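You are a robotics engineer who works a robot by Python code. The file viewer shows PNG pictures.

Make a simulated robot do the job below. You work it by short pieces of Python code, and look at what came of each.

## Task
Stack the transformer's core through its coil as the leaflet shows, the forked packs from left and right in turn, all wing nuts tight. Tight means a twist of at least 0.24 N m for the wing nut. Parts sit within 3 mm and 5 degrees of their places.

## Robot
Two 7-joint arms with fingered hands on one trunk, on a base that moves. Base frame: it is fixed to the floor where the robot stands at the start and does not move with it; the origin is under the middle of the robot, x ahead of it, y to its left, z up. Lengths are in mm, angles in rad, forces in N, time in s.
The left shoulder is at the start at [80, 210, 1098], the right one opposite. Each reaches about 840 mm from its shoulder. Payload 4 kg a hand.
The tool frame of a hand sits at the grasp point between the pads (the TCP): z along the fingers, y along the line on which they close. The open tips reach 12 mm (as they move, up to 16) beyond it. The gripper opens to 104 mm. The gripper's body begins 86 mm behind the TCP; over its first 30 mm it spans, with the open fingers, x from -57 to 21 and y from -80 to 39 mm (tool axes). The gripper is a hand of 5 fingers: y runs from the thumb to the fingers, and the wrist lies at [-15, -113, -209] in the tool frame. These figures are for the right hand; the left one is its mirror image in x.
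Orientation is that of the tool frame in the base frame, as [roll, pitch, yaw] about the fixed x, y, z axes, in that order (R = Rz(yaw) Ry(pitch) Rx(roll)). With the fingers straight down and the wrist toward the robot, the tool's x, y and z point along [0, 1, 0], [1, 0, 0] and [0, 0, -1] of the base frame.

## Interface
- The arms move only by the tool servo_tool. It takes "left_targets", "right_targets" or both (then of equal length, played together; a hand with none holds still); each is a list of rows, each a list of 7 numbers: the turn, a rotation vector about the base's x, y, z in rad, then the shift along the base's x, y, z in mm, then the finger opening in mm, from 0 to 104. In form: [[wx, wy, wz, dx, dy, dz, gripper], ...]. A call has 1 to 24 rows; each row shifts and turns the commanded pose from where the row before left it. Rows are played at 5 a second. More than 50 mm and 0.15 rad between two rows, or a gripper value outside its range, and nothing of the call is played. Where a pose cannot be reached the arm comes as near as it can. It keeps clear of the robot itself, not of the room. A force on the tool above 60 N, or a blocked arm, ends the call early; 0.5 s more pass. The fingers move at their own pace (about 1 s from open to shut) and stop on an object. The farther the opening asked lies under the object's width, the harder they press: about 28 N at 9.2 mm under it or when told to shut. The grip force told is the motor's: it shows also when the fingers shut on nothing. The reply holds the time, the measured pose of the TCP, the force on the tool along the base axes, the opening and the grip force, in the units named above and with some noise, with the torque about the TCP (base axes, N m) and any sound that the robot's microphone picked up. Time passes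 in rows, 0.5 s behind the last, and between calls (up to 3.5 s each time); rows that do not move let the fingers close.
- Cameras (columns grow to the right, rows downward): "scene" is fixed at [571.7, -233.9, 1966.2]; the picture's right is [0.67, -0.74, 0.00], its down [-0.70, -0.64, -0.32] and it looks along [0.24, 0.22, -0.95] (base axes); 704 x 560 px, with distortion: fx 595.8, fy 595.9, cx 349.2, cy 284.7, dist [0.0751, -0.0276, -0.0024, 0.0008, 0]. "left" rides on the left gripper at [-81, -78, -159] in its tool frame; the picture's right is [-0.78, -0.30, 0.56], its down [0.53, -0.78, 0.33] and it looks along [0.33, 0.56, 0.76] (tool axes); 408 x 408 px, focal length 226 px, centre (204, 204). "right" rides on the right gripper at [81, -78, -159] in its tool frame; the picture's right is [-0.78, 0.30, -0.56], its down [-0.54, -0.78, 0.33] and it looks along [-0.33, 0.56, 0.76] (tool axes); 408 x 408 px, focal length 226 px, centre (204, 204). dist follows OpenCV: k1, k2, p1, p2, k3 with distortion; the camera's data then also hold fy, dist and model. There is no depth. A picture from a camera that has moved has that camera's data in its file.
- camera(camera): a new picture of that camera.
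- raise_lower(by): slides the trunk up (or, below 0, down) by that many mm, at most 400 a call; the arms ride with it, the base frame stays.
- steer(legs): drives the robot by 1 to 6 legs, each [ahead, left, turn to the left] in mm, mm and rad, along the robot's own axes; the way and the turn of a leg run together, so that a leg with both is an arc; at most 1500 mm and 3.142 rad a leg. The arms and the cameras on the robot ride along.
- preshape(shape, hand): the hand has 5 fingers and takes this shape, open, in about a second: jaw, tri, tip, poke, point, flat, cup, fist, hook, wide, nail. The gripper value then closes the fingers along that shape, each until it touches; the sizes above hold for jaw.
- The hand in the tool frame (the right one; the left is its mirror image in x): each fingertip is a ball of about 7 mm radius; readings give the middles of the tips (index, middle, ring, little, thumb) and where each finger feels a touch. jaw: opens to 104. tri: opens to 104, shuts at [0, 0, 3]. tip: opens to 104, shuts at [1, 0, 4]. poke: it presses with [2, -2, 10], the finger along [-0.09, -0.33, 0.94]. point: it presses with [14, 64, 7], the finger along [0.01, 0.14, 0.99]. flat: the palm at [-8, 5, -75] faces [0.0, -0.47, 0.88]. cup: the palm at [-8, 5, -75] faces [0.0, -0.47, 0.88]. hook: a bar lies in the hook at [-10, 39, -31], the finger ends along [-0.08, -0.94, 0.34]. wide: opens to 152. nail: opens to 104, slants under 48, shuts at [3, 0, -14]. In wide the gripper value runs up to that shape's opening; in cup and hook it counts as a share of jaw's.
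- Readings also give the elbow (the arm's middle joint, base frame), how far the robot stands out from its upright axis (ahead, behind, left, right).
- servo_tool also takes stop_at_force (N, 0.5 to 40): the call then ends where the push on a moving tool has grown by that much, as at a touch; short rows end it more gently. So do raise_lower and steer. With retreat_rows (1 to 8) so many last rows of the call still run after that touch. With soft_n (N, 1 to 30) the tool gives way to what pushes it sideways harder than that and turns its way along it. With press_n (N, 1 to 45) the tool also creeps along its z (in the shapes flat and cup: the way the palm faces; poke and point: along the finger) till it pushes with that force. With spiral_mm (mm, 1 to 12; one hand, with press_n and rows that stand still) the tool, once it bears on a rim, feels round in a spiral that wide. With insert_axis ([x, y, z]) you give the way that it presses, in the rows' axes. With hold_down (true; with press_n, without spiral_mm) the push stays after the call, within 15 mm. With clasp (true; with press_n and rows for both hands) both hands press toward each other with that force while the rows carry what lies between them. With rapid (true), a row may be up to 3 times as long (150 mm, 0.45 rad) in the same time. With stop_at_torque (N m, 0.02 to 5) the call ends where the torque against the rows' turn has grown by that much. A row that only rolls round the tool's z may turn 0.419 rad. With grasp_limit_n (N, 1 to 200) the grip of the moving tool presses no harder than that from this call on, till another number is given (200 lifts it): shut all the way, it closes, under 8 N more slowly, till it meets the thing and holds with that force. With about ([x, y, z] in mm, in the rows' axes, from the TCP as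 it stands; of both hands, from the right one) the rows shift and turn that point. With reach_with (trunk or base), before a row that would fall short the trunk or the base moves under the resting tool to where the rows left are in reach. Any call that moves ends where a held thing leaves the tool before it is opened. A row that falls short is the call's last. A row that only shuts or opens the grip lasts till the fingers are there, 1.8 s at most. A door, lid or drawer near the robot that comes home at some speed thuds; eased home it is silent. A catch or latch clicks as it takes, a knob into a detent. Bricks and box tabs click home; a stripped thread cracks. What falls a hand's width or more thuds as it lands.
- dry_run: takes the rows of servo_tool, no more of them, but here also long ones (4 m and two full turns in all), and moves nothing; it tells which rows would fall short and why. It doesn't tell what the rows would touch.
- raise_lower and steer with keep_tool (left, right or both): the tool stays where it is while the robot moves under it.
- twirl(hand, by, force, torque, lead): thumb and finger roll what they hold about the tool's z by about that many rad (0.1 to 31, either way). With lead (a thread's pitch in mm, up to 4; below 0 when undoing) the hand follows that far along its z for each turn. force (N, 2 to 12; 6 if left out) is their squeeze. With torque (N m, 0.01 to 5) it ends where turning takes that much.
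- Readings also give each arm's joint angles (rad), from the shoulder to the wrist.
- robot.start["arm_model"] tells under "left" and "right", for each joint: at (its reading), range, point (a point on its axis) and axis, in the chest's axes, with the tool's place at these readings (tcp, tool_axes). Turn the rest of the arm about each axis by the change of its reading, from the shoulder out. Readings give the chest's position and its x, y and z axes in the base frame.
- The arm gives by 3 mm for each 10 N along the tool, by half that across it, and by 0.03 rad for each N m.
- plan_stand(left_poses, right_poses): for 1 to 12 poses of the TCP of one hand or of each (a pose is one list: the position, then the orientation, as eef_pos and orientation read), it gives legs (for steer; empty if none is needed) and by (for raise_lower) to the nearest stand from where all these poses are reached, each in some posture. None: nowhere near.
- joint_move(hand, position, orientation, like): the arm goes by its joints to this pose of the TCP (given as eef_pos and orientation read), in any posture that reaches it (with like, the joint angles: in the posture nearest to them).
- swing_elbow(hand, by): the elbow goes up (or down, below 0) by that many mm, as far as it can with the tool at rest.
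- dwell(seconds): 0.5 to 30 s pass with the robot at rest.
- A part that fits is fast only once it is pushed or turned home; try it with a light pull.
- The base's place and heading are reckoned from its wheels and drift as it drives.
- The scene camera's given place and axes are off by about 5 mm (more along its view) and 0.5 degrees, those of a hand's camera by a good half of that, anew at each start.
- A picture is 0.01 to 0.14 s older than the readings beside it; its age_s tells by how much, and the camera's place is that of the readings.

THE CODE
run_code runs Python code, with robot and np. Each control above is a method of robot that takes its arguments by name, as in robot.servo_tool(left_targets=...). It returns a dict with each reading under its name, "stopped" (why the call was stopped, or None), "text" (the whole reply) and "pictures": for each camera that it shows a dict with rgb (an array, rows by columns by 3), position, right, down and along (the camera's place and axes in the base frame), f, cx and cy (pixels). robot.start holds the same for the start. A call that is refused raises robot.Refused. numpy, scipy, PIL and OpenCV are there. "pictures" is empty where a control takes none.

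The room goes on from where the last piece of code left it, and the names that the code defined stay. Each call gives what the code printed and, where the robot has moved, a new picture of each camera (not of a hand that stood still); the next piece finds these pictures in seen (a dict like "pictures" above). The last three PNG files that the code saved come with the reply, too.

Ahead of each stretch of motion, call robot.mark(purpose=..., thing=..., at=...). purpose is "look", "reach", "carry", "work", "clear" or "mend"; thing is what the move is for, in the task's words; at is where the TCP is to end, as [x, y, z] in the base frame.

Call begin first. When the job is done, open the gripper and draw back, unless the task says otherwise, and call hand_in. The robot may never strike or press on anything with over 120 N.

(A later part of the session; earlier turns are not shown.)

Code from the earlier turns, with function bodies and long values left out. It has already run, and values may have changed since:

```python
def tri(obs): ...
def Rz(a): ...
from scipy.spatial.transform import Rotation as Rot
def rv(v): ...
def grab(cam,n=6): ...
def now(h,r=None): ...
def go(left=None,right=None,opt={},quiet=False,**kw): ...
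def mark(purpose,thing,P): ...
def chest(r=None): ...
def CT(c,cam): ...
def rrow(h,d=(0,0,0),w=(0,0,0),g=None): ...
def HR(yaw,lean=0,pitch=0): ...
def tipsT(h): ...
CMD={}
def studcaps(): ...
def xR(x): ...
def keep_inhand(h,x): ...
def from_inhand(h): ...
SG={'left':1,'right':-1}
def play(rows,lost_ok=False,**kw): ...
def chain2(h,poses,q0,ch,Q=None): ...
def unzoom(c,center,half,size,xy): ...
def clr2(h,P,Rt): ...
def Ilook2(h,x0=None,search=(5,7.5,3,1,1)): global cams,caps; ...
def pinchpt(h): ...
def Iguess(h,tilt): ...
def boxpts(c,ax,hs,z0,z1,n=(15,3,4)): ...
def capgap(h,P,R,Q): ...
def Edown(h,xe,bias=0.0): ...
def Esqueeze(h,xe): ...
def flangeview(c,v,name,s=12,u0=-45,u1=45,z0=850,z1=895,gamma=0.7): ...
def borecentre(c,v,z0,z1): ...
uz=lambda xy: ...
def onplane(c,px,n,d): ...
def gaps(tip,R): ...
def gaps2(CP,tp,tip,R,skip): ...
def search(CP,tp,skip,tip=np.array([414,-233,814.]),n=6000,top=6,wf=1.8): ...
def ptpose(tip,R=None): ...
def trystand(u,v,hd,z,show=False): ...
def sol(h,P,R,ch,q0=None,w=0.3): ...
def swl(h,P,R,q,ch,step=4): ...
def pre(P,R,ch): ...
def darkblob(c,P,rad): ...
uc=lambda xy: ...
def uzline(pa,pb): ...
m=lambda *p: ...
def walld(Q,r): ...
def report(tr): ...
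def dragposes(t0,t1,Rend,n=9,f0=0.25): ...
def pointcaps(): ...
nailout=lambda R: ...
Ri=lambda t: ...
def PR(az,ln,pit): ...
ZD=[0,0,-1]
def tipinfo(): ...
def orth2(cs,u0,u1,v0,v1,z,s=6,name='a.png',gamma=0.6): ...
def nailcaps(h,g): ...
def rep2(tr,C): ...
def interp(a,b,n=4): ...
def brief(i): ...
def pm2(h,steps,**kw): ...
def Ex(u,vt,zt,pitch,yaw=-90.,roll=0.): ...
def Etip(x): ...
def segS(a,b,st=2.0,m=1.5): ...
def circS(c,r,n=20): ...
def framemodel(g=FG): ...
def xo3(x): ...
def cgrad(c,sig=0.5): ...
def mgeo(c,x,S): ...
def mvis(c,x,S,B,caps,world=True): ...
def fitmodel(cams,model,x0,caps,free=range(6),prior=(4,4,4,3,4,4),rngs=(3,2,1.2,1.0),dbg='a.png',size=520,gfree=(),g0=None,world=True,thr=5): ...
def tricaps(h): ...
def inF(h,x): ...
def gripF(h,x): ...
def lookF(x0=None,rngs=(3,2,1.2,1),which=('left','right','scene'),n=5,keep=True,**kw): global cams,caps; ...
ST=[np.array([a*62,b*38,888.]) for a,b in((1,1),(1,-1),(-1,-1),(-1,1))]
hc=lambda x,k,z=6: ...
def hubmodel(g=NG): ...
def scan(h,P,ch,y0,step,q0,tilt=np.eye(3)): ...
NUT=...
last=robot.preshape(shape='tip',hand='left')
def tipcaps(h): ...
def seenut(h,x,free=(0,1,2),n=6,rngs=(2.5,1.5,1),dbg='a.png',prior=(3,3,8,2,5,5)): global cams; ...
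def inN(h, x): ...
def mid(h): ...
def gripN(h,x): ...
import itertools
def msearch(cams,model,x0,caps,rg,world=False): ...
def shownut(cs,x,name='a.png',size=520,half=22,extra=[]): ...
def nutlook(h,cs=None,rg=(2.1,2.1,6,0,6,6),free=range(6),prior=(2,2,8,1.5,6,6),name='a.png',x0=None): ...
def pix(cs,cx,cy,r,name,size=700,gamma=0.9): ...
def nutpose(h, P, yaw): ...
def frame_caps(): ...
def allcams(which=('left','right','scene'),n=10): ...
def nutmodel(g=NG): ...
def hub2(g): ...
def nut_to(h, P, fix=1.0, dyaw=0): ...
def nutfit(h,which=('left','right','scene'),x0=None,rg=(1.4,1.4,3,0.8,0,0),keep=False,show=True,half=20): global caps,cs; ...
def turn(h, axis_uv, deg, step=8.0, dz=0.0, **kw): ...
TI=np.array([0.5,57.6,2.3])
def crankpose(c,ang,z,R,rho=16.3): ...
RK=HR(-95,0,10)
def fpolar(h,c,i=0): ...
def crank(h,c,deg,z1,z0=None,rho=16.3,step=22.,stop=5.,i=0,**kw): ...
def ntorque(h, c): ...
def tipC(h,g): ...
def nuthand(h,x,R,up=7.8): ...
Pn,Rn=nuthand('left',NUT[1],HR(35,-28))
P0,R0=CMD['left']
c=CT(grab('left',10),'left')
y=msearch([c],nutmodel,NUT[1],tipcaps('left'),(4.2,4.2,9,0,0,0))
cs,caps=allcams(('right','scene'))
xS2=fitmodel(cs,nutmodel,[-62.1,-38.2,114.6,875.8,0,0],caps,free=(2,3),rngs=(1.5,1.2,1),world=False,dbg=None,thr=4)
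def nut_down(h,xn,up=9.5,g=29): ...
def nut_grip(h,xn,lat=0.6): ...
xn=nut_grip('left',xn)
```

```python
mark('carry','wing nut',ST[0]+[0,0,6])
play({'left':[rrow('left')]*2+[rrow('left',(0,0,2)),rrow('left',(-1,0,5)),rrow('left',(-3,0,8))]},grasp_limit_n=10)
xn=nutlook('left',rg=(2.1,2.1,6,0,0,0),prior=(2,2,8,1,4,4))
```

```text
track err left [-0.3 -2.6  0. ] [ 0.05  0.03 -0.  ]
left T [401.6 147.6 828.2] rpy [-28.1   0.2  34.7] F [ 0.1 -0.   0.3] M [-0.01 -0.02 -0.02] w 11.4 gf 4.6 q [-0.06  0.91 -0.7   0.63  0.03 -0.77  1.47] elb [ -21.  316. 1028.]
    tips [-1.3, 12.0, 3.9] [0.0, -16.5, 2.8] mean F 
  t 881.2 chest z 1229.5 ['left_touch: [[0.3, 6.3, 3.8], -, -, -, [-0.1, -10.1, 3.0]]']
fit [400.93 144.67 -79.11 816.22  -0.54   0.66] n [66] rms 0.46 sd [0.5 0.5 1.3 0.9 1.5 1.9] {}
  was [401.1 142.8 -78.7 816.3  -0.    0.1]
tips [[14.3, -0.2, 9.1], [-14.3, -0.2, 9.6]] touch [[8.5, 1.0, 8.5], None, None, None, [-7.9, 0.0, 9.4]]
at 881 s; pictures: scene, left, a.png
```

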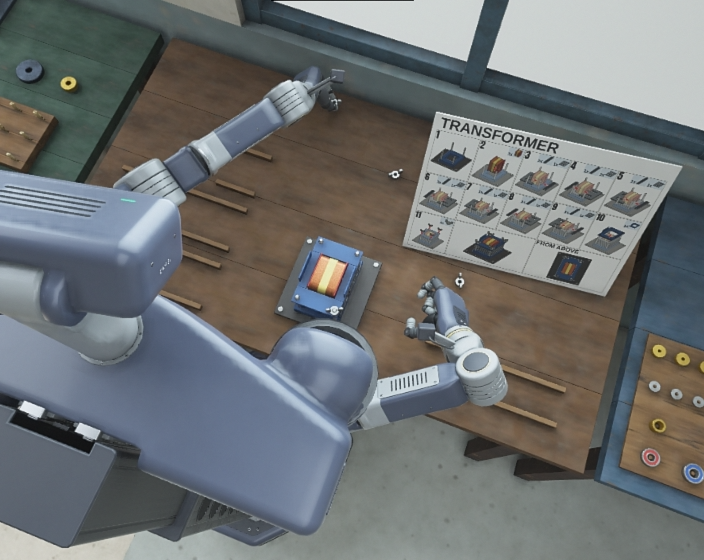

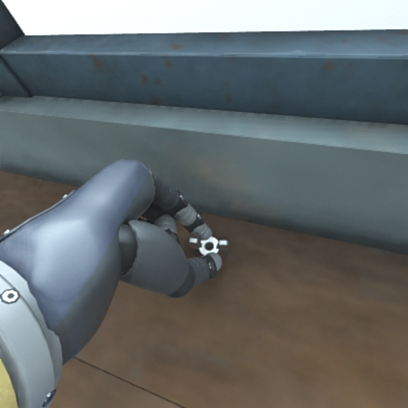

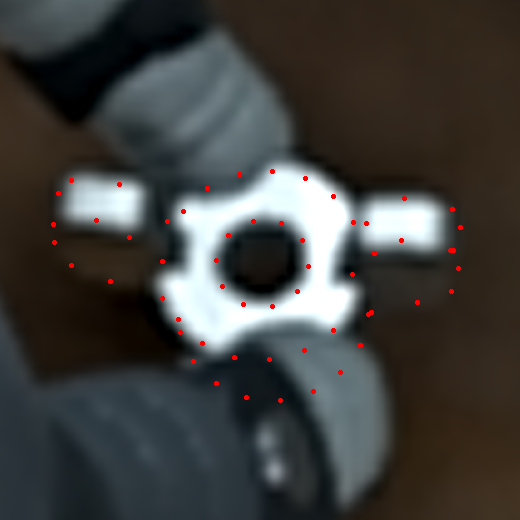

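```python
keep_inhand('left',xn)
from scipy.spatial import cKDTree
def boxP(lo,hi,st=2.):
    return np.array(list(itertools.product(*[np.linspace(a,b,max(2,int((b-a)/st)+1)) for a,b in zip(lo,hi)])))
FIXP=np.vstack([boxP([-29,44,876],[29,47.3,897]),boxP([-29,-47.3,876],[29,-44,897]),boxP([-36.7,-27.6,885],[36.7,27.6,889])])
def nutP(k,z=875.): return np.vstack([boxP([-17,-17,10],[17,17,21],3)[np.hypot(*boxP([-17,-17,10],[17,17,21],3)[:,:2].T)<17.5]+[ST[k][0],ST[k][1],z]])
def fixgap(C,P,R,others):
    Q=C[:,:3]@R.T+P; K=cKDTree(np.vstack([FIXP]+[nutP(k) for k in others])); return (K.query(Q)[0]-C[:,3]).min()
def nutpose2(h,P,yaw):
    x=from_inhand(h); Pn,Rn=now(h); y0=np.degrees(np.arctan2(Rn[1,1],Rn[0,1])); dR=Rz(np.radians(yaw-y0))@rv(np.cross(xR(x)[:,2],[0,0,1])); return np.array(P,float)+dR@(Pn-xo3(x)),dR@Rn
C14=tipC('left',14)
print([(y,round(fixgap(C14,*nutpose2('left',[62,38,879.7],y),[2]))) for y in range(30,-131,-10)])
ch=chest(); ql=np.array(last['left_joint angles'])
chain2('left',[now('left'),nutpose2('left',[160,70,835],0)]+[nutpose2('left',[62,38,880],y) for y in(-15,-45,-75,-105)],ql,ch)
```

```text
[(30, 4), (20, 3), (10, 3), (0, 4), (-10, 6), (-20, 9), (-30, 12), (-40, 15), (-50, 18), (-60, 20), (-70, 22), (-80, 20), (-90, 18), (-100, 15), (-110, 12), (-120, 10), (-130, 7)]
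[402. 148. 828.] [-0.04  0.89 -0.7   0.68  0.03 -0.79  1.46] err 0 mg 0.64 elb [ -20.  315. 1026.] wr [ 245.  175. 1006.] leaf (275, 181)
[162.  72. 847.] [ 0.38  0.27 -0.94  1.65  0.2  -1.    0.77] err 0 mg 0.91 elb [-187.  352.  936.] wr [  49.  187. 1023.] leaf (346, 169)
[ 65.  40. 892.] [ 0.44  0.11 -1.02  1.94  0.27 -1.2   0.53] err 0 mg 0.63 elb [-231.  336.  929.] wr [ -15.  180. 1068.] leaf (388, 160)
[ 65.  38. 892.] [ 0.43  0.42 -0.99  1.7   0.88 -1.29  0.05] err 0 mg 0.72 elb [-150.  373.  950.] wr [  66.  199. 1068.] leaf (359, 143)
[ 65.  36. 892.] [ 0.25  0.71 -0.96  1.36  1.3  -1.44 -0.41] err 0 mg 0.57 elb [-68. 373. 992.] wr [ 146.  176. 1068.] leaf (303, 131)
[ 64.  35. 892.] [-0.    0.94 -0.95  0.97  1.52 -1.67 -0.86] err 0 mg 0.34 elb [  -9.  327. 1040.] wr [ 203.  115. 1068.] leaf (227, 104)
at 881 s; pictures: none, as the robot has not moved
```

```python
W=[nutpose2('left',[350,135,826],28),nutpose2('left',[175,80,840],0),nutpose2('left',[115,58,903],-12),nutpose2('left',[62,38,904],-18),nutpose2('left',[62,38,894],-18)]
go(left=[w+(0,) for w in W],vmax=28,wmax=0.13,rnd=18)
xn=nutfit('left',rg=(2.8,2.8,6,2.4,0,0)); gripN('left',xn)
```

```text
track err left [ 0.6 -2.   2. ] [ 0.35 -0.09  0.49]
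left T [ 65.4  37.4 908. ] rpy [-28.6  -0.  -17.5] F [-0.5  0.1 -0.4] M [ 0.02 -0.01  0.02] w 11.3 gf 4.7 q [ 0.41  0.21 -1.04  1.92  0.33 -1.23  0.58] elb [-206.  350.  935.]
    tips [-1.3, 12.0, 3.9] [0.0, -15.2, 1.9] mean F 
  t 884.9 chest z 1230.5 ['left_touch: [[-0.8, 6.5, 3.7], -, -, -, [-1.4, -9.0, 3.0]]']
 loc left [0. 0. 0. 0. 0. 0.] [] 0 cost 0.0
 loc right [ 0.18  0.63  0.41  0.15  0.07 -0.25] [7] 2 cost 7.3
fit [  64.2    35.54 -130.61  895.42   -0.1     1.17] n [55, 69] rms 0.42 sd [0.4 0.3 0.8 0.3 1.4 1.5] {}
  was [  62.65   36.04 -131.36  896.03   -0.17    0.32]
tips [[12.6, 0.1, 9.8], [-14.7, 0.1, 10.9]] touch [[7.1, 0.2, 9.7], None, None, None, [-8.4, -1.2, 10.6]]
at 885 s; pictures: scene, left, a.png
```

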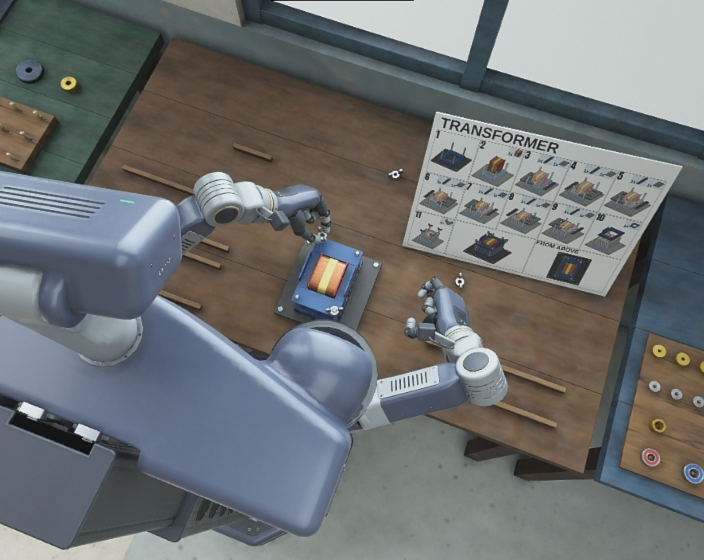

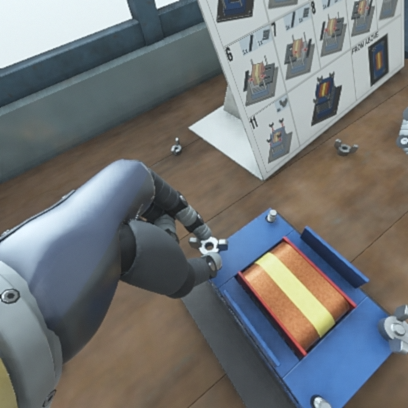

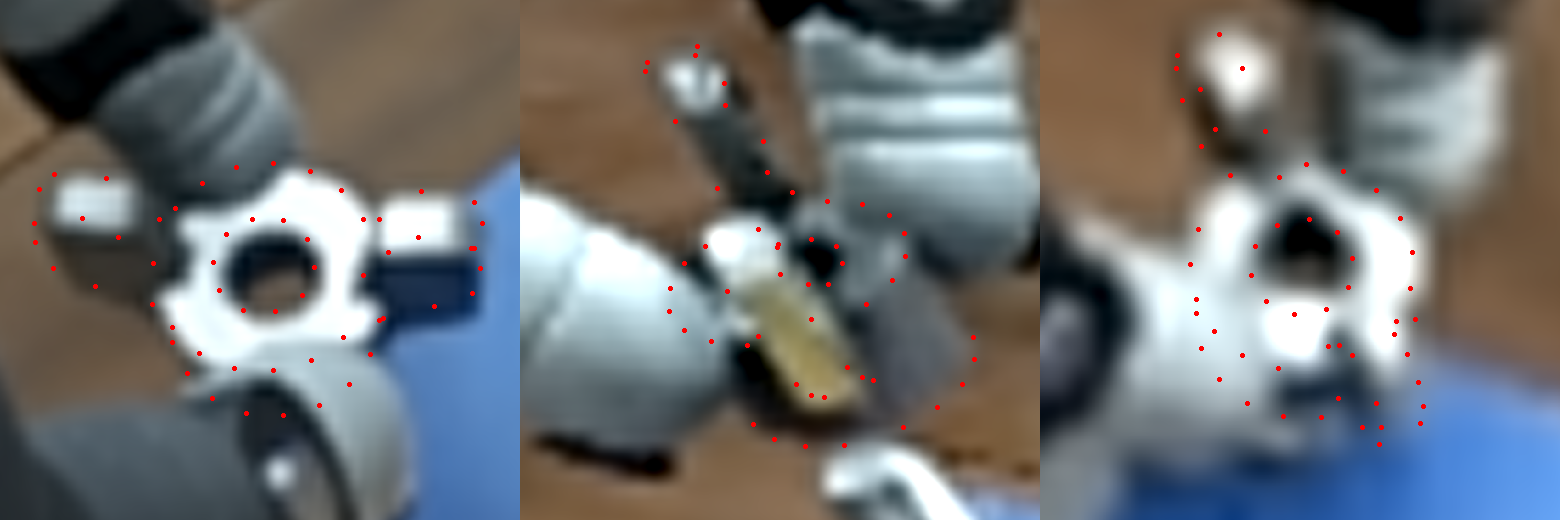

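```python
XFR=np.array([0.5,0.6,0.0,869.3,0.2,-0.3])
def reg_frame(c,caps,dbg=None):
    nc=[((s*[1,1,0]+[0,0,880],13),(s*[1,1,0]+[0,0,893],18)) for s in ST]
    x=fitmodel([c],framemodel,XFR,caps+nc,rngs=(3,2,1.2,1),prior=(2,2,0.4,1.5,0.4,0.4),dbg=dbg)
    Rr=xR(XFR)@xR(x).T; c=dict(c); c['position']=Rr@(c['position']-xo3(x))+xo3(XFR)
    for k in('right','down','along'): c[k]=Rr@c[k]
    return c
def holemodel(): return circS((0,0,10),3.8,28),nutmodel()[1]
cl2=reg_frame(cs[0],caps,'b.png'); cs3=[cl2,cs[1],cs[2]]
ctr=xo3(xn)+[0,0,10]; px=[unzoom(c_,xo3(xn)+[0,0,11],20,520,q) for c_,q in zip(cs,((272,277),(283,262),(262,258)))]
Pt_,e=tri([(cs3[0],px[0]),(cs3[2],px[2])]); print(Pt_,e); Pt_,e=tri(list(zip(cs3,px))); print(Pt_,e)
y=xn.copy(); y[[0,1,3]]=Pt_-[0,0,10]
y=fitmodel(cs3,nutmodel,y,caps,rngs=(1,0.8),world=False,dbg=None,thr=4,prior=(1,1,5,1,3,3)); shownut(cs3,y,half=20,extra=[(circS(ST[0],3.7,12)[:,:3],'lime')])
```

```text
fit [ -1.26   0.2    0.29 869.78  -0.29  -0.21] n [264] rms 0.25 sd [0.1 0.1 0.1 0.2 0.2 0.3] {}
[ 64.30670644  35.4231602  906.59975274] [array([-0., -0.]), array([-0.,  0.])]
[ 65.02032269  35.34286746 905.34557162] [array([-0.3, -0.1]), array([-0.4,  0.2]), array([ 0.2, -0. ])]
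fit [  64.53   35.74 -131.87  895.74   -1.76    1.56] n [53, 62, 52] rms 0.31 sd [0.3 0.3 0.7 0.2 1.  1.4] {}
at 885 s; pictures: b.png, a.png
```

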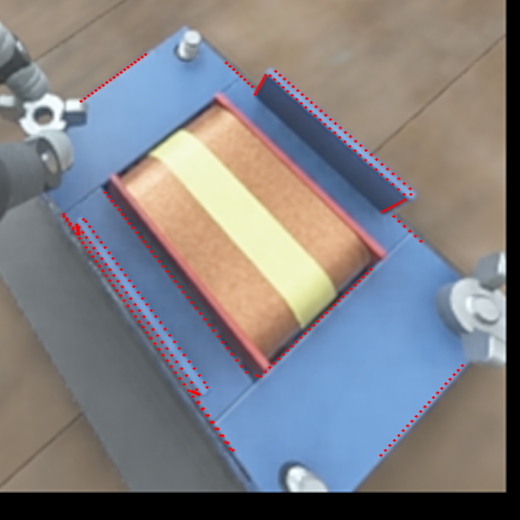

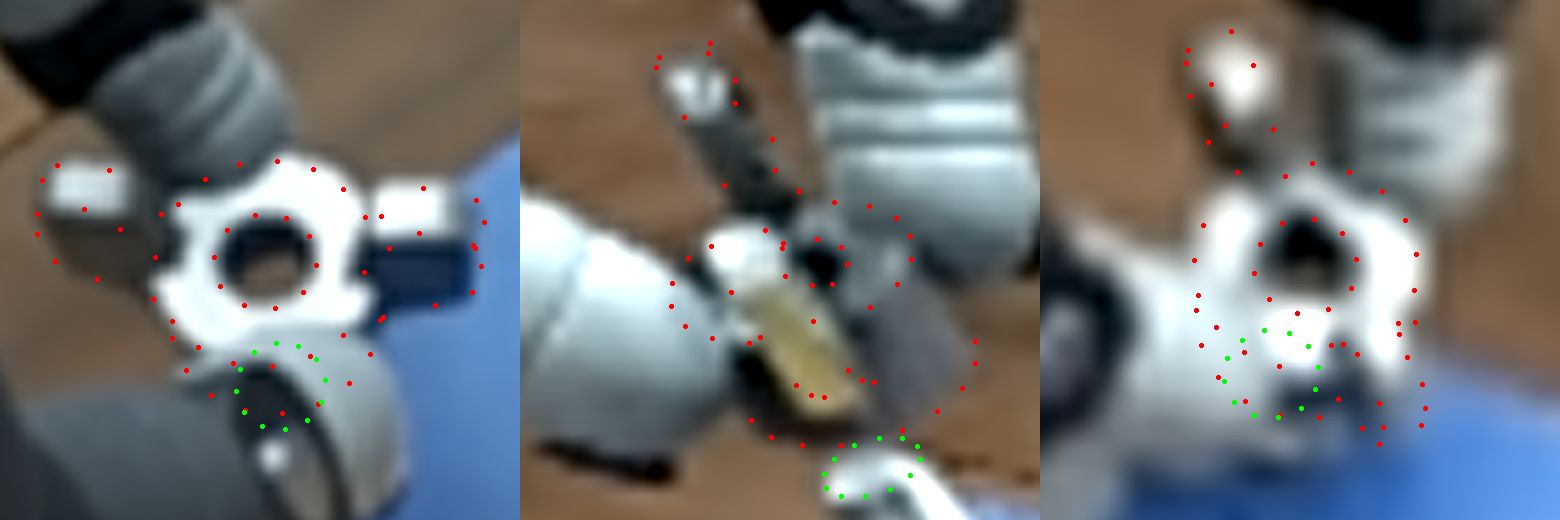

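```python
keep_inhand('left',y)
def nut_meas(h,k,x0=None,rg=(2.1,2.1,3,1.6,0,0),reg=('left',),show=True,keep=True):
    global cs,caps
    cs,caps=allcams(); cs=[reg_frame(c_,caps) if n_ in reg else c_ for c_,n_ in zip(cs,('left','right','scene'))]; x0=from_inhand(h) if x0 is None else np.array(x0,float)
    x=fitmodel(cs,nutmodel,msearch(cs,nutmodel,x0,caps,rg),caps,rngs=(1,0.8),world=False,dbg=None,thr=4,prior=(1.5,1.5,5,1.5,3,3)); print('  was',x0.round(2))
    if show: shownut(cs,x,half=20,extra=[(circS(ST[k],3.7,12)[:,:3],'lime')])
    if keep: keep_inhand(h,x)
    return x
play({'left':[rrow('left',(-1.25,1.15,-1.8))]*2+[rrow('left',(0,0,-1.5))]},stop_at_force=2,quiet=True); print(last['stopped'])
xn=nut_meas('left',0); gripN('left',xn)
```

```text
None
 loc left [0. 0. 0. 0. 0. 0.] [] 0 cost 0.0
 loc right [ 0.2   0.67  0.42  0.17  0.08 -0.28] [7] 2 cost 6.6
fit [ -0.64   0.77   0.01 869.     0.24   0.72] n [283] rms 0.35 sd [0.1 0.1 0.1 0.3 0.2 0.4] {}
fit [  61.71   39.12 -133.17  890.02   -1.93    1.8 ] n [55, 58, 59] rms 0.36 sd [0.4 0.3 0.7 0.3 1.1 1.5] {}
  was [  61.24   39.7  -131.87  888.84   -1.76    1.56]
tips [[11.7, 0.1, 8.3], [-15.6, 0.1, 9.4]] touch [[5.6, -0.1, 8.4], None, None, None, [-9.3, -1.2, 9.4]]
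at 886 s; pictures: scene, left, a.png
```

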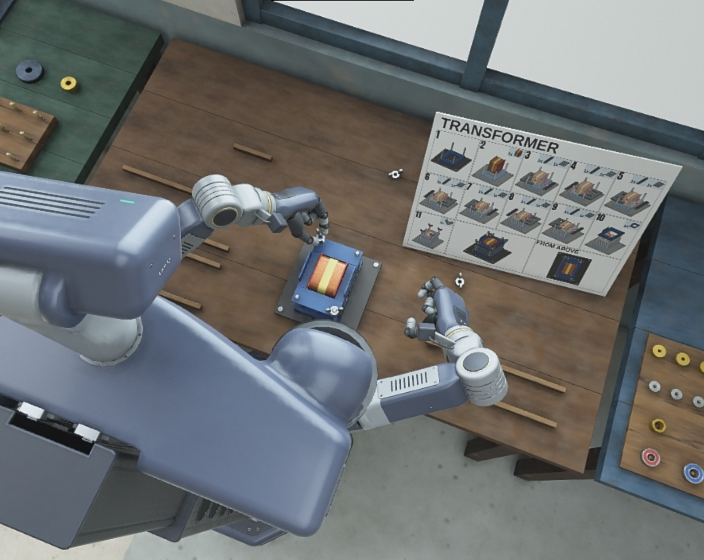

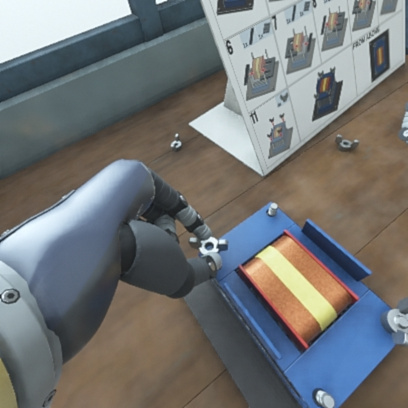

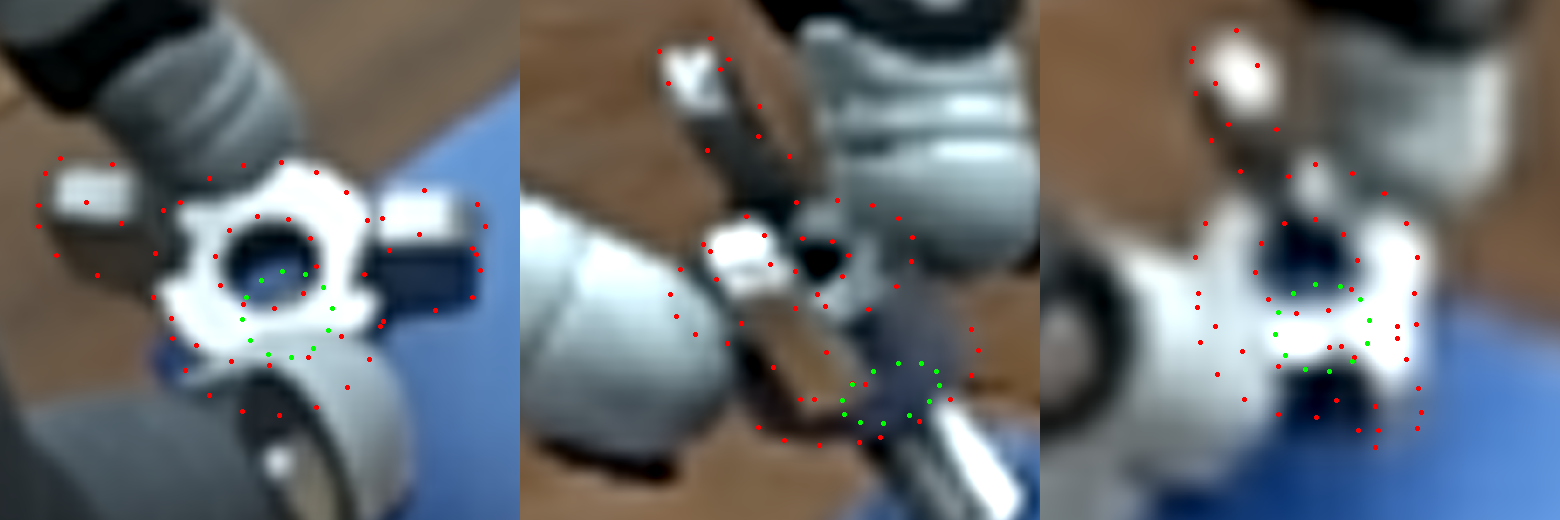

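```python
play({'left':[rrow('left',(0.25,-0.9,-0.3))]+[rrow('left',(0,0,-0.9))]*4+[rrow('left',(0,0,-1.2))]*5},stop_at_force=2); print(from_inhand('left').round(1))
xn=nut_meas('left',0); gripN('left',xn)
```

```text
track err left [ 0.2 -2.  -0. ] [ 0.15 -0.04  0.21]
left T [ 62.7  38.4 891.2] rpy [-28.6  -0.  -17.5] F [-0.5  0.2 -0.7] M [-0.03  0.02 -0.03] w 9.1 gf 4.9 q [ 0.44  0.15 -1.04  1.9   0.31 -1.2   0.51] elb [-226.  344.  931.]
    tips [-1.3, 12.0, 3.9] [0.3, -16.4, 4.0] mean F 
  t 888.2 chest z 1230.5 ['left_touch: [[0.2, 6.0, 3.9], -, -, -, [0.2, -9.5, 3.8]]']
[  62.3   36.2 -133.2  880.1   -1.9    1.8]
 loc left [0. 0. 0. 0. 0. 0.] [] 0 cost 0.0
 loc right [ 0.2   0.69  0.47  0.18  0.09 -0.33] [8] 2 cost 8.1
fit [ -0.62   0.99   0.51 868.93  -0.07  -0.47] n [262] rms 0.3 sd [0.1 0.1 0.2 0.2 0.3 0.4] {}
fit [  61.32   37.44 -132.89  880.21   -0.97    1.49] n [61, 49, 54] rms 0.36 sd [0.4 0.3 0.8 0.4 1.3 1.5] {}
  was [  62.3    36.21 -133.17  880.12   -1.93    1.8 ]
tips [[13.1, -1.0, 8.2], [-15.4, -1.0, 7.3]] touch [[7.0, -0.0, 7.5], None, None, None, [-8.5, -0.7, 7.6]]
at 888 s; pictures: scene, left, a.png
```

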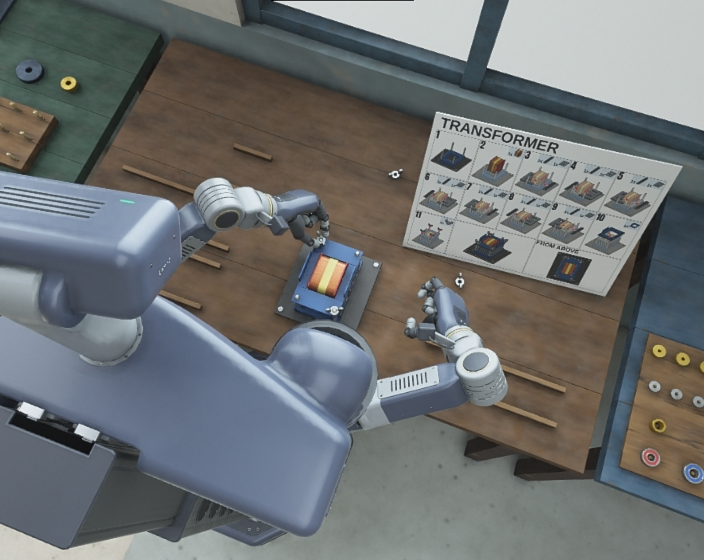

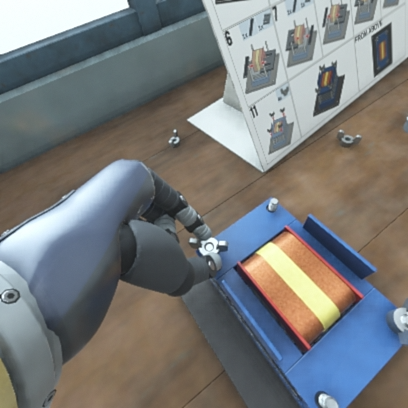

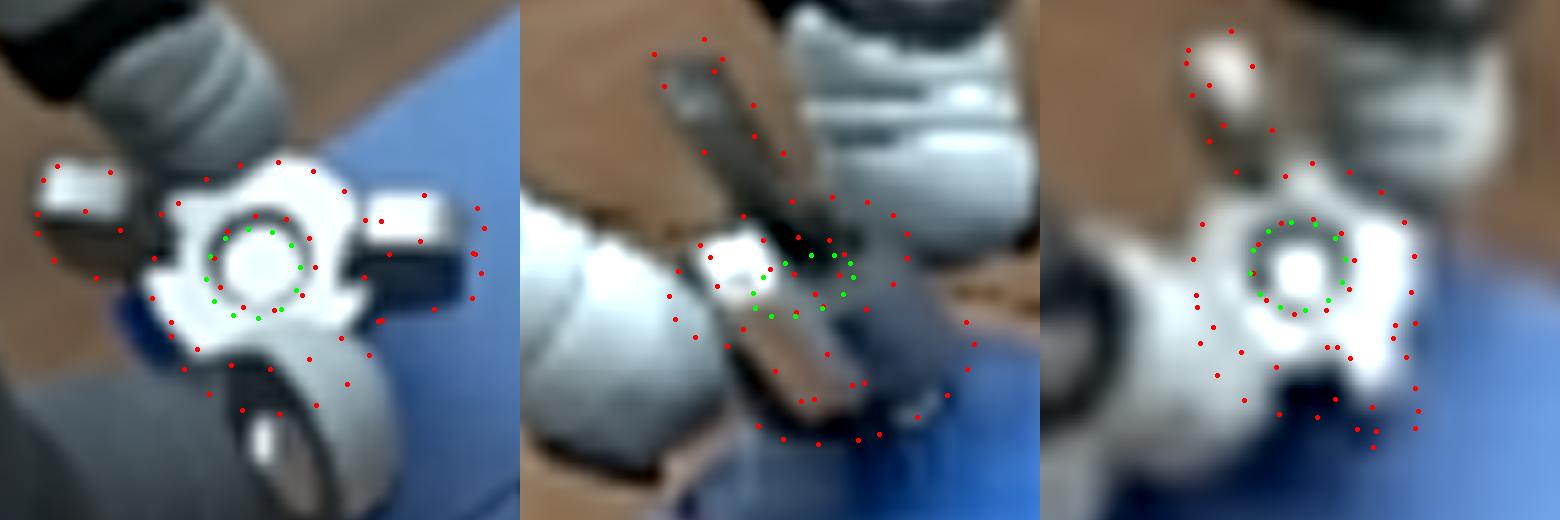

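```python
mark('work','wing nut',now('left')[0])
play({'left':[rrow('left',(0.2,0.5,0))]*2},press_n=2,insert_axis=ZD,quiet=True); print(from_inhand('left').round(1))
turn('left',(60.8,38.0),-80,press_n=2.2,insert_axis=ZD,stop_at_torque=0.2)
xn=nut_meas('left',0,x0=np.r_[62,38,from_inhand('left')[2],879.4,0,0],rg=(0.7,0.7,15,0.8,0,0)); gripN('left',xn)
```

```text
[  60.5   38.7 -132.9  879.3   -1.     1.5]
left T [ 64.5  35.9 890.2] rpy [-28.9  -0.5 -97.6] F [ 0.3 -3.6  0.9] M [ 0.   -0.05  0.03] w 8.8 gf 10.2 q [ 0.04  0.88 -0.93  1.03  1.47 -1.6  -0.78] elb [ -25.  341. 1028.]
    tips [-2.2, 11.4, 4.5] [-1.0, -13.2, 3.0] mean F 
  t 891.7 chest z 1230.6 ['left_touch: [[-2.3, 8.0, 5.0], -, -, -, [0.3, -8.0, 3.5]]']
 loc left [-0.44 -0.    0.18 -0.01  0.09 -0.08] [] 2 cost 0.9
 loc right [ 0.25  0.66  0.62  0.19  0.06 -0.29] [8] 2 cost 6.3
fit [  0.25   0.42   0.07 867.8    0.23   0.38] n [280] rms 0.33 sd [0.2 0.2 0.1 0.4 0.2 0.3] {}
fit [ 61.82  37.26 150.97 879.98  -0.14   0.75] n [48, 37, 56] rms 0.34 sd [0.3 0.3 1.  0.3 1.3 1. ] {}
  was [ 62.    38.   147.04 879.4    0.     0.  ]
tips [[12.5, -0.4, 7.4], [-12.2, -0.4, 8.0]] touch [[9.1, -1.0, 7.0], None, None, None, [-7.1, 0.9, 6.9]]
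at 892 s; pictures: scene, left, a.png
```

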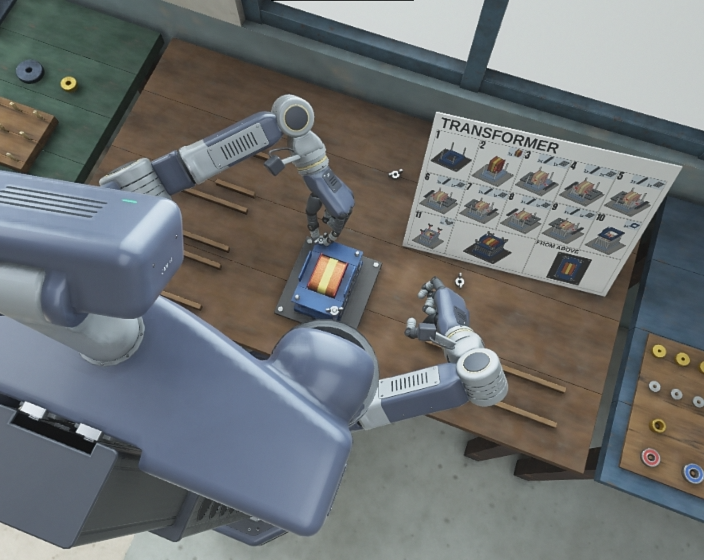

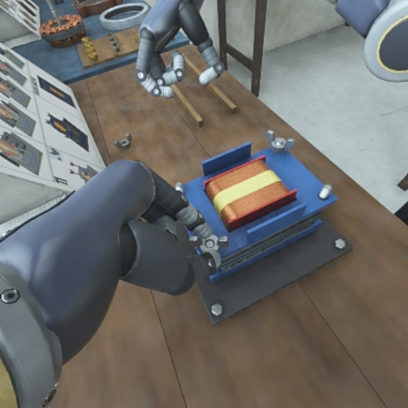

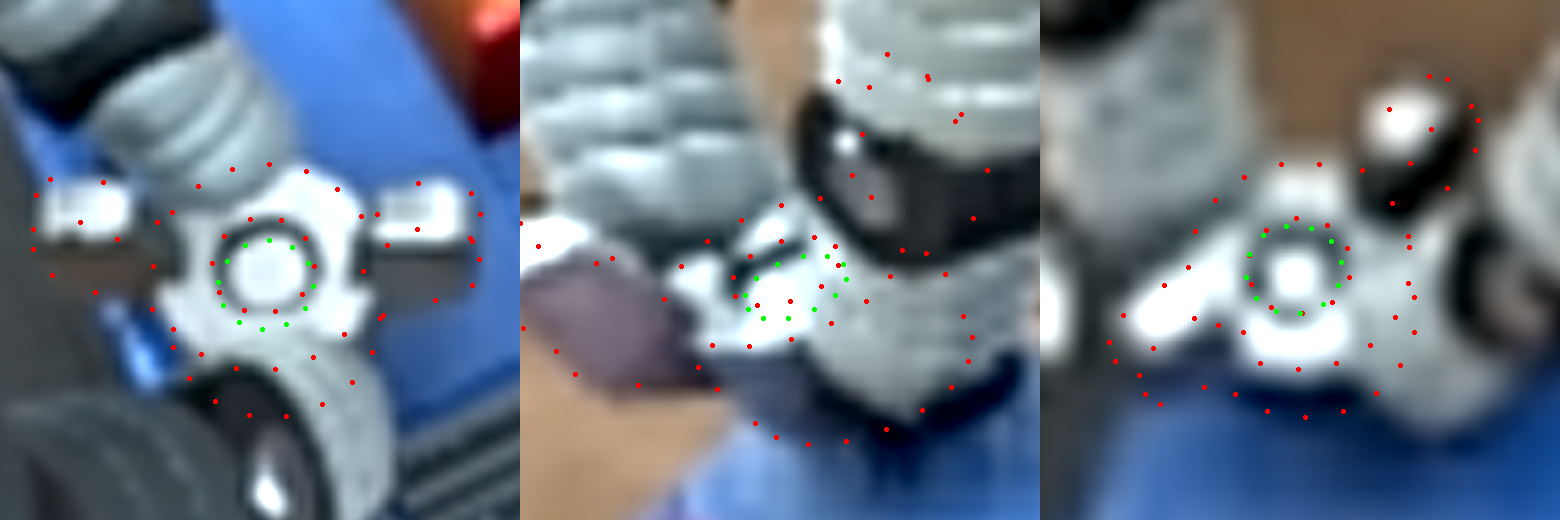

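```python
def to_crank(h,k,wing,R,zb=879.5,off=80):
    play({h:[rrow(h,g=22),rrow(h,g=26)]},lost_ok=True,quiet=True)
    P0,R0=CMD[h]; ti=TI*[SG[h],1,1]; ang=wing+off; tip=np.r_[ST[k][:2]+16.3*np.array([np.cos(np.radians(ang)),np.sin(np.radians(ang))]),zb+34]
    A=(tip-R@ti,R); mark('reach','wing nut (its wing, with the index finger)',A[0]-[0,0,17])
    Rm=rv(0.35*Rot.from_matrix(R@R0.T).as_rotvec())@R0
    go(**{h:[(P0+[0,0,22],R0,28),(P0*0.65+A[0]*0.35+[0,0,22],Rm,60),A+(104,)]},vmax=22,wmax=0.14,rnd=10,quiet=True); print(np.round(fpolar(h,ST[k]),1),last[h+'_fingertips'][0])
to_crank('left',0,151,RK)
xn=nut_meas('left',0,x0=np.r_[62,38,151,879.5,0,0],rg=(0.7,0.7,12,0.8,0,0),keep=False)
```

```text
[  16.3 -135.5  912. ] [-0.4, 57.9, 2.1]
 loc left [ 0.19  0.05 -0.18  0.02 -0.1  -0.21] [8] 2 cost 3.1
 loc right [ 0.23  1.02  0.49  0.25  0.09 -0.27] [8] 2 cost 7.6
fit [  0.4    0.74   0.28 868.92   0.25  -0.3 ] n [251] rms 0.34 sd [0.1 0.3 0.2 0.5 0.2 0.3] {}
fit [ 62.04  37.62 148.52 880.26  -1.87   2.04] n [82, 75, 17] rms 0.32 sd [0.3 0.3 0.9 0.2 1.4 1.4] {}
  was [ 62.   38.  151.  879.5   0.    0. ]
at 896 s; pictures: scene, left, a.png
```

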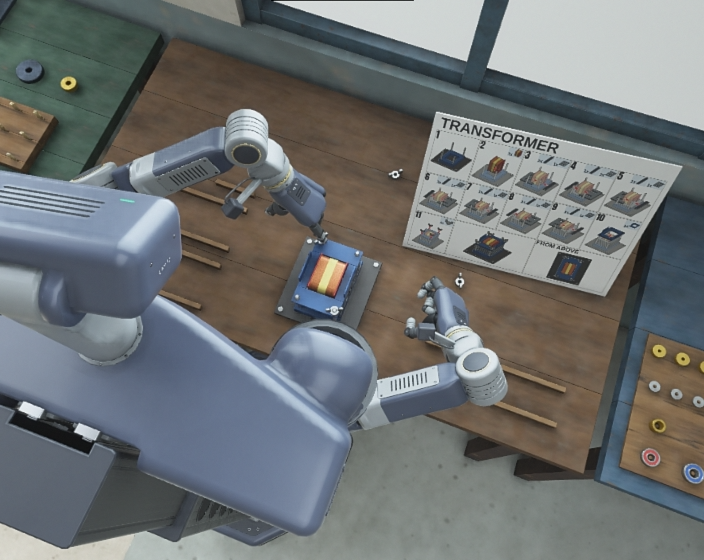

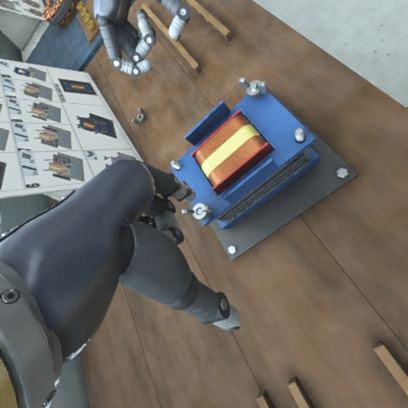

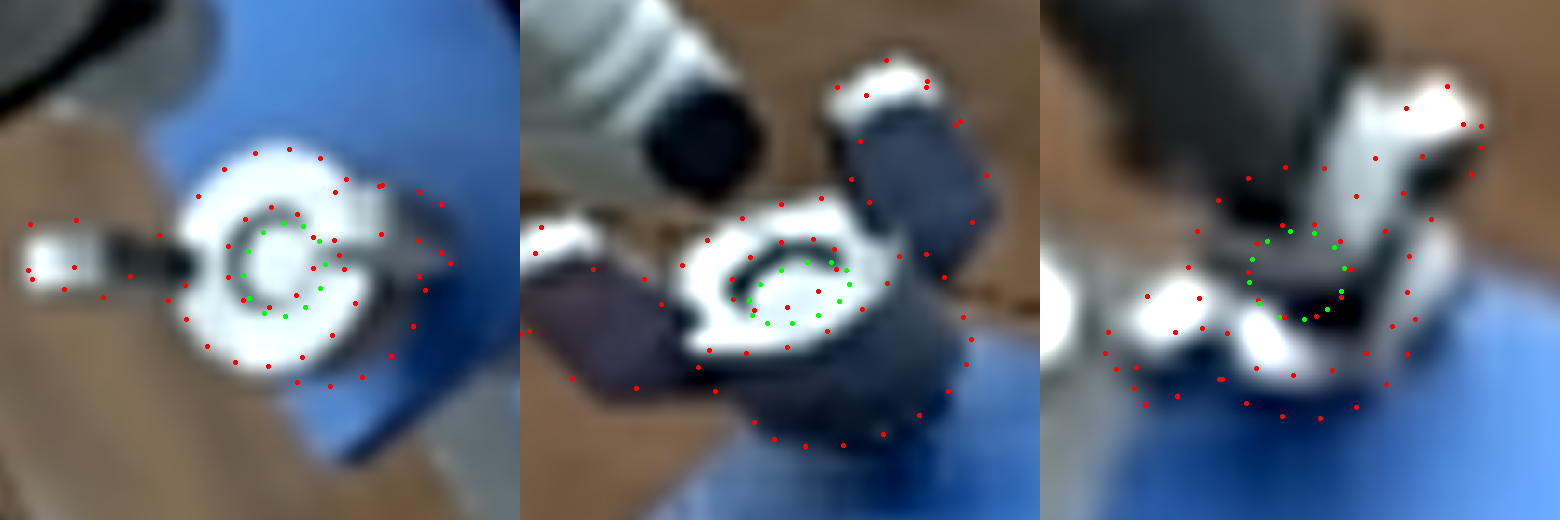

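```python
def crank(h,c,deg,z1,z0=None,rho=16.3,step=22.,stop=5.,i=0,**kw):
    r0,a0,zn=fpolar(h,c,i); t=tipsT(h)[i]+(CMD[h][0]-now(h)[0])*0.5; pts=[]
    pol=lambda a,z:np.array([c[0]+rho*np.cos(np.radians(a)),c[1]+rho*np.sin(np.radians(a)),z])
    if z0 is not None:
        m_=max(1,int(np.ceil(abs(zn-z0)/6))); pts+=[pol(a0-10*(k+1)/m_,zn+(z0-zn)*(k+1)/m_) for k in range(m_)]; a0-=10; zn=z0
    n=int(np.ceil(abs(deg)/step)); pts+=[pol(a0+deg*(k+1)/n,zn+(z1-zn)*(k+1)/n) for k in range(n)]
    rows=[]
    for p in pts: rows.append(rrow(h,p-t)); t=p
    if stop: kw['stop_at_force']=stop
    play({h:rows},**kw); print('finger',np.round(fpolar(h,c,i),1),last.get(h+'_touch'),last[h+'_fingertips'][i])
C0=(62,38); mark('work','wing nut',now('left')[0]-[0,0,18])
crank('left',C0,-630,894.8,z0=896.8,step=30,rho=16.8,stop=None)
r_,a_,z_=fpolar('left',C0)
xn=nut_meas('left',0,x0=np.r_[62,38,a_-40,878.2,0,0],rg=(0.7,0.7,24,1.6,0,0),keep=False)
```

```text
track err left [-2.4 -0.2 -0.6] [ 0.36 -0.08  0.12]
left T [ 74.4  79.8 907.2] rpy [  0.1  10.4 -94.8] F [-0.8 -0.3  0.2] M [-0.04 -0.03  0.02] w 93.5 gf 0.0 q [ 0.28  0.82 -1.11  1.59  1.05 -1.54 -0.64] elb [ -49.  392. 1015.]
    tips [0.2, 58.8, 2.4] [0.9, -60.0, 0.6] mean F 
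  t 900.9 chest z 1230.1 []
finger [ 17.3 -63.2 894.2] None [0.2, 58.8, 2.4]
 loc left [-0.22  0.35 -0.23  0.07 -0.02 -0.24] [8] 2 cost 3.1
 loc right [ 0.26  0.99  0.48  0.24  0.08 -0.26] [8] 2 cost 7.5
fit [  0.68   1.1    0.14 869.69   0.4   -0.37] n [264] rms 0.41 sd [0.1 0.3 0.1 0.4 0.2 0.2] {}
fit [  61.68   37.85 -123.43  879.1     0.66    1.99] n [95, 87, 72] rms 0.35 sd [0.3 0.4 0.7 0.2 1.2 1.6] {}
  was [  62.     38.   -103.17  878.2     0.      0.  ]
at 903 s; pictures: scene, left, a.png
```

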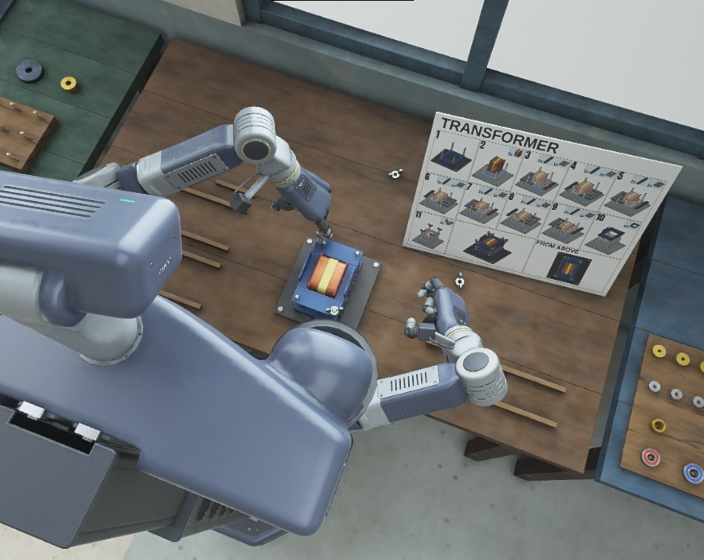

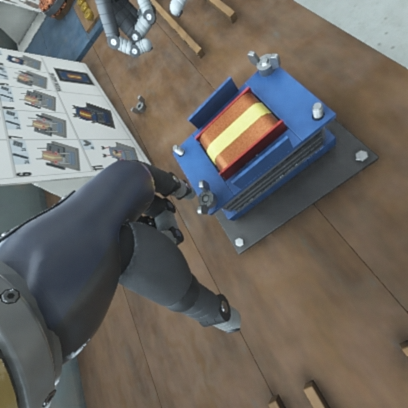

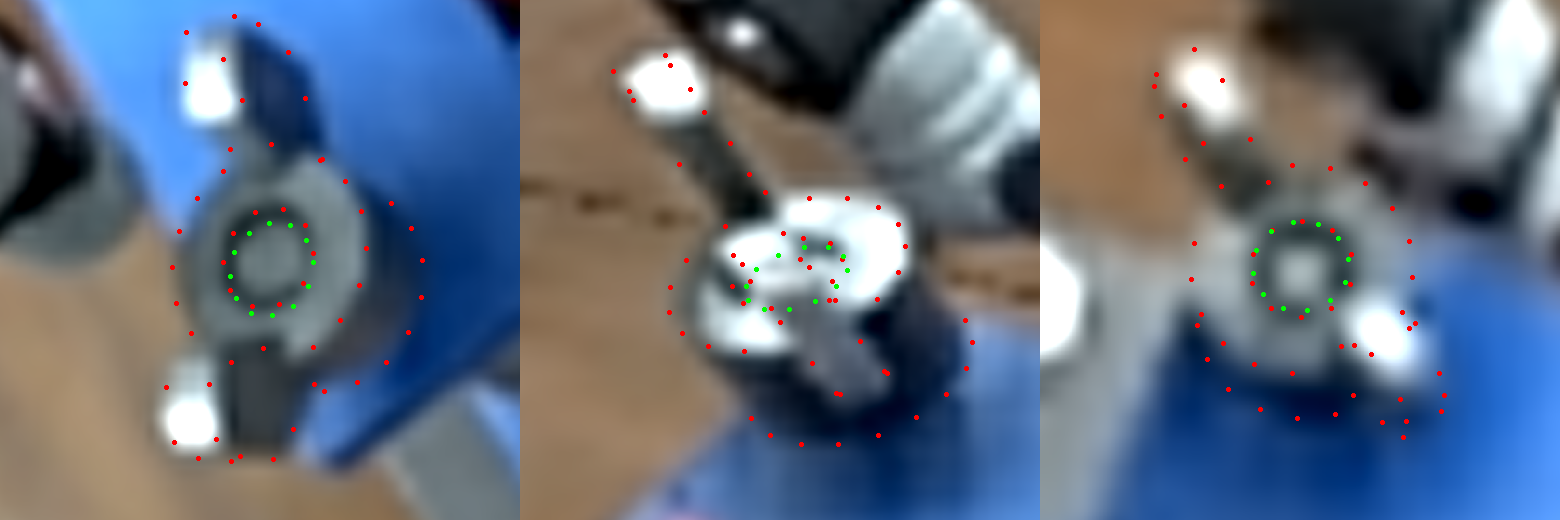

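```python
crank('left',C0,-720,893.3,step=30,rho=16.8,stop=None)
r_,a_,z_=fpolar('left',C0)
xn=nut_meas('left',0,x0=np.r_[62,38,a_-50,876.6,0,0],rg=(0.7,0.7,24,1.6,0,0),keep=False)
```

```text
track err left [ 0.1  1.1 -0.1] [ 0.3  -0.07  0.1 ]
left T [ 75.4  81.3 906.4] rpy [  0.1  10.4 -94.8] F [ 0.9 -0.7 -0.3] M [-0.01  0.01  0.  ] w 95.6 gf 0.1 q [ 0.29  0.82 -1.12  1.59  1.06 -1.53 -0.63] elb [ -49.  396. 1017.]
    tips [-0.4, 56.2, 2.9] [0.9, -60.0, 0.6] mean F 
  t 909.8 chest z 1230.2 []
finger [ 14.  -53.2 893.4] None [-0.4, 56.2, 2.9]
 loc left [-0.24  0.07 -0.37  0.03 -0.02 -0.26] [8] 2 cost 3.1
 loc right [ 0.28  1.01  0.49  0.25  0.08 -0.27] [8] 2 cost 7.3
fit [  0.58   1.18   0.18 870.07   0.15  -0.4 ] n [270] rms 0.31 sd [0.1 0.3 0.1 0.4 0.2 0.2] {}
fit [ 61.5   37.33 -87.78 877.76   0.83  -1.14] n [69, 69, 73] rms 0.28 sd [0.3 0.4 0.8 0.3 1.1 1.7] {}
  was [  62.    38.  -103.2  876.6    0.     0. ]
at 911 s; pictures: scene, a.png
```

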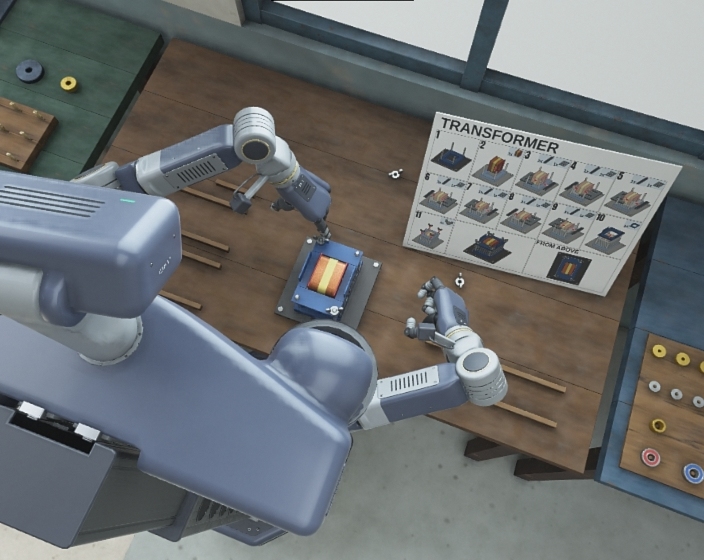

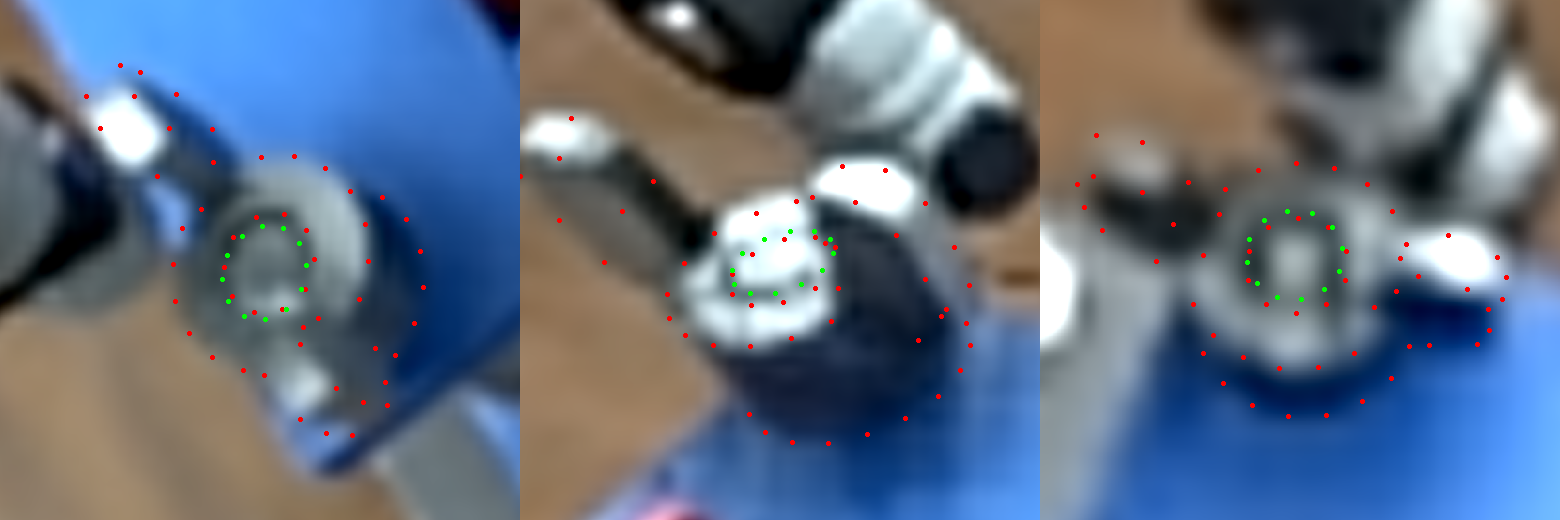

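```python
def nutz(c,k,yaw,z0):
    y=msearch([c],nutmodel,np.r_[ST[k][:2],yaw,z0,0,0],caps,(0,0,6,2.4,0,0)); return fitmodel([c],nutmodel,y,caps,free=(2,3),rngs=(1,0.8),world=False,dbg=None,thr=4)[[2,3]]
print(nutz(cs[1],0,xn[2],xn[3])); cprev=cs[1]
crank('left',C0,-700,892.0,step=29.2,rho=16.0,stop=4.5)
r_,a_,z_=fpolar('left',C0)
xn=nut_meas('left',0,x0=np.r_[62,38,a_-40,875.8,0,0],rg=(0.7,0.7,24,1.6,0,0),keep=False); print(nutz(cs[1],0,xn[2],xn[3]),ntorque('left',C0))
```

```text
fit [ 62.    38.   -88.64 877.19   0.     0.  ] n [62] rms 0.32 sd [1.1 0.2] {}
[-88.63703624 877.18979275]
  track err left [ 1.8  1.  -0.9] [0.09 0.01 0.03]
left T [ 82.1  84.3 904.2] rpy [  0.   10.2 -94.9] F [2.1 0.4 1.1] M [-0.01 -0.02  0.08] w 104.0 gf 0.1 q [ 0.29  0.82 -1.12  1.58  1.06 -1.53 -0.65] elb [ -49.  396. 1014.]
    tips [1.8, 61.6, 1.0] [0.4, -59.8, 1.6] mean F 
  t 921.6 chest z 1229.9 ['left_touch: [[-4.6, 62.2, 1.4], -, -, -, -]']
finger [ 21.9 -40.  892.3] [[-4.6, 62.2, 1.4], None, None, None, None] [1.8, 61.6, 1.0]
 loc left [-0.02  0.88 -0.22  0.17 -0.07 -0.27] [8] 2 cost 5.0
 loc right [ 0.25  0.93  0.42  0.22  0.07 -0.23] [7] 2 cost 6.4
fit [  0.66   1.18   0.23 869.49   0.55  -0.53] n [268] rms 0.41 sd [0.1 0.3 0.1 0.3 0.2 0.2] {}
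fit [ 61.17  37.7  -54.9  876.42   0.38   0.12] n [72, 76, 81] rms 0.28 sd [0.2 0.2 1.  0.2 1.  1.2] {}
  was [ 62.    38.   -80.05 875.8    0.     0.  ]
fit [ 62.    38.   -50.12 875.76   0.     0.  ] n [76] rms 0.34 sd [2.8 0.2] {}
[-50.12478399 875.76070611] [-0.009, 0.033]
at 922 s; pictures: scene, left, a.png
```

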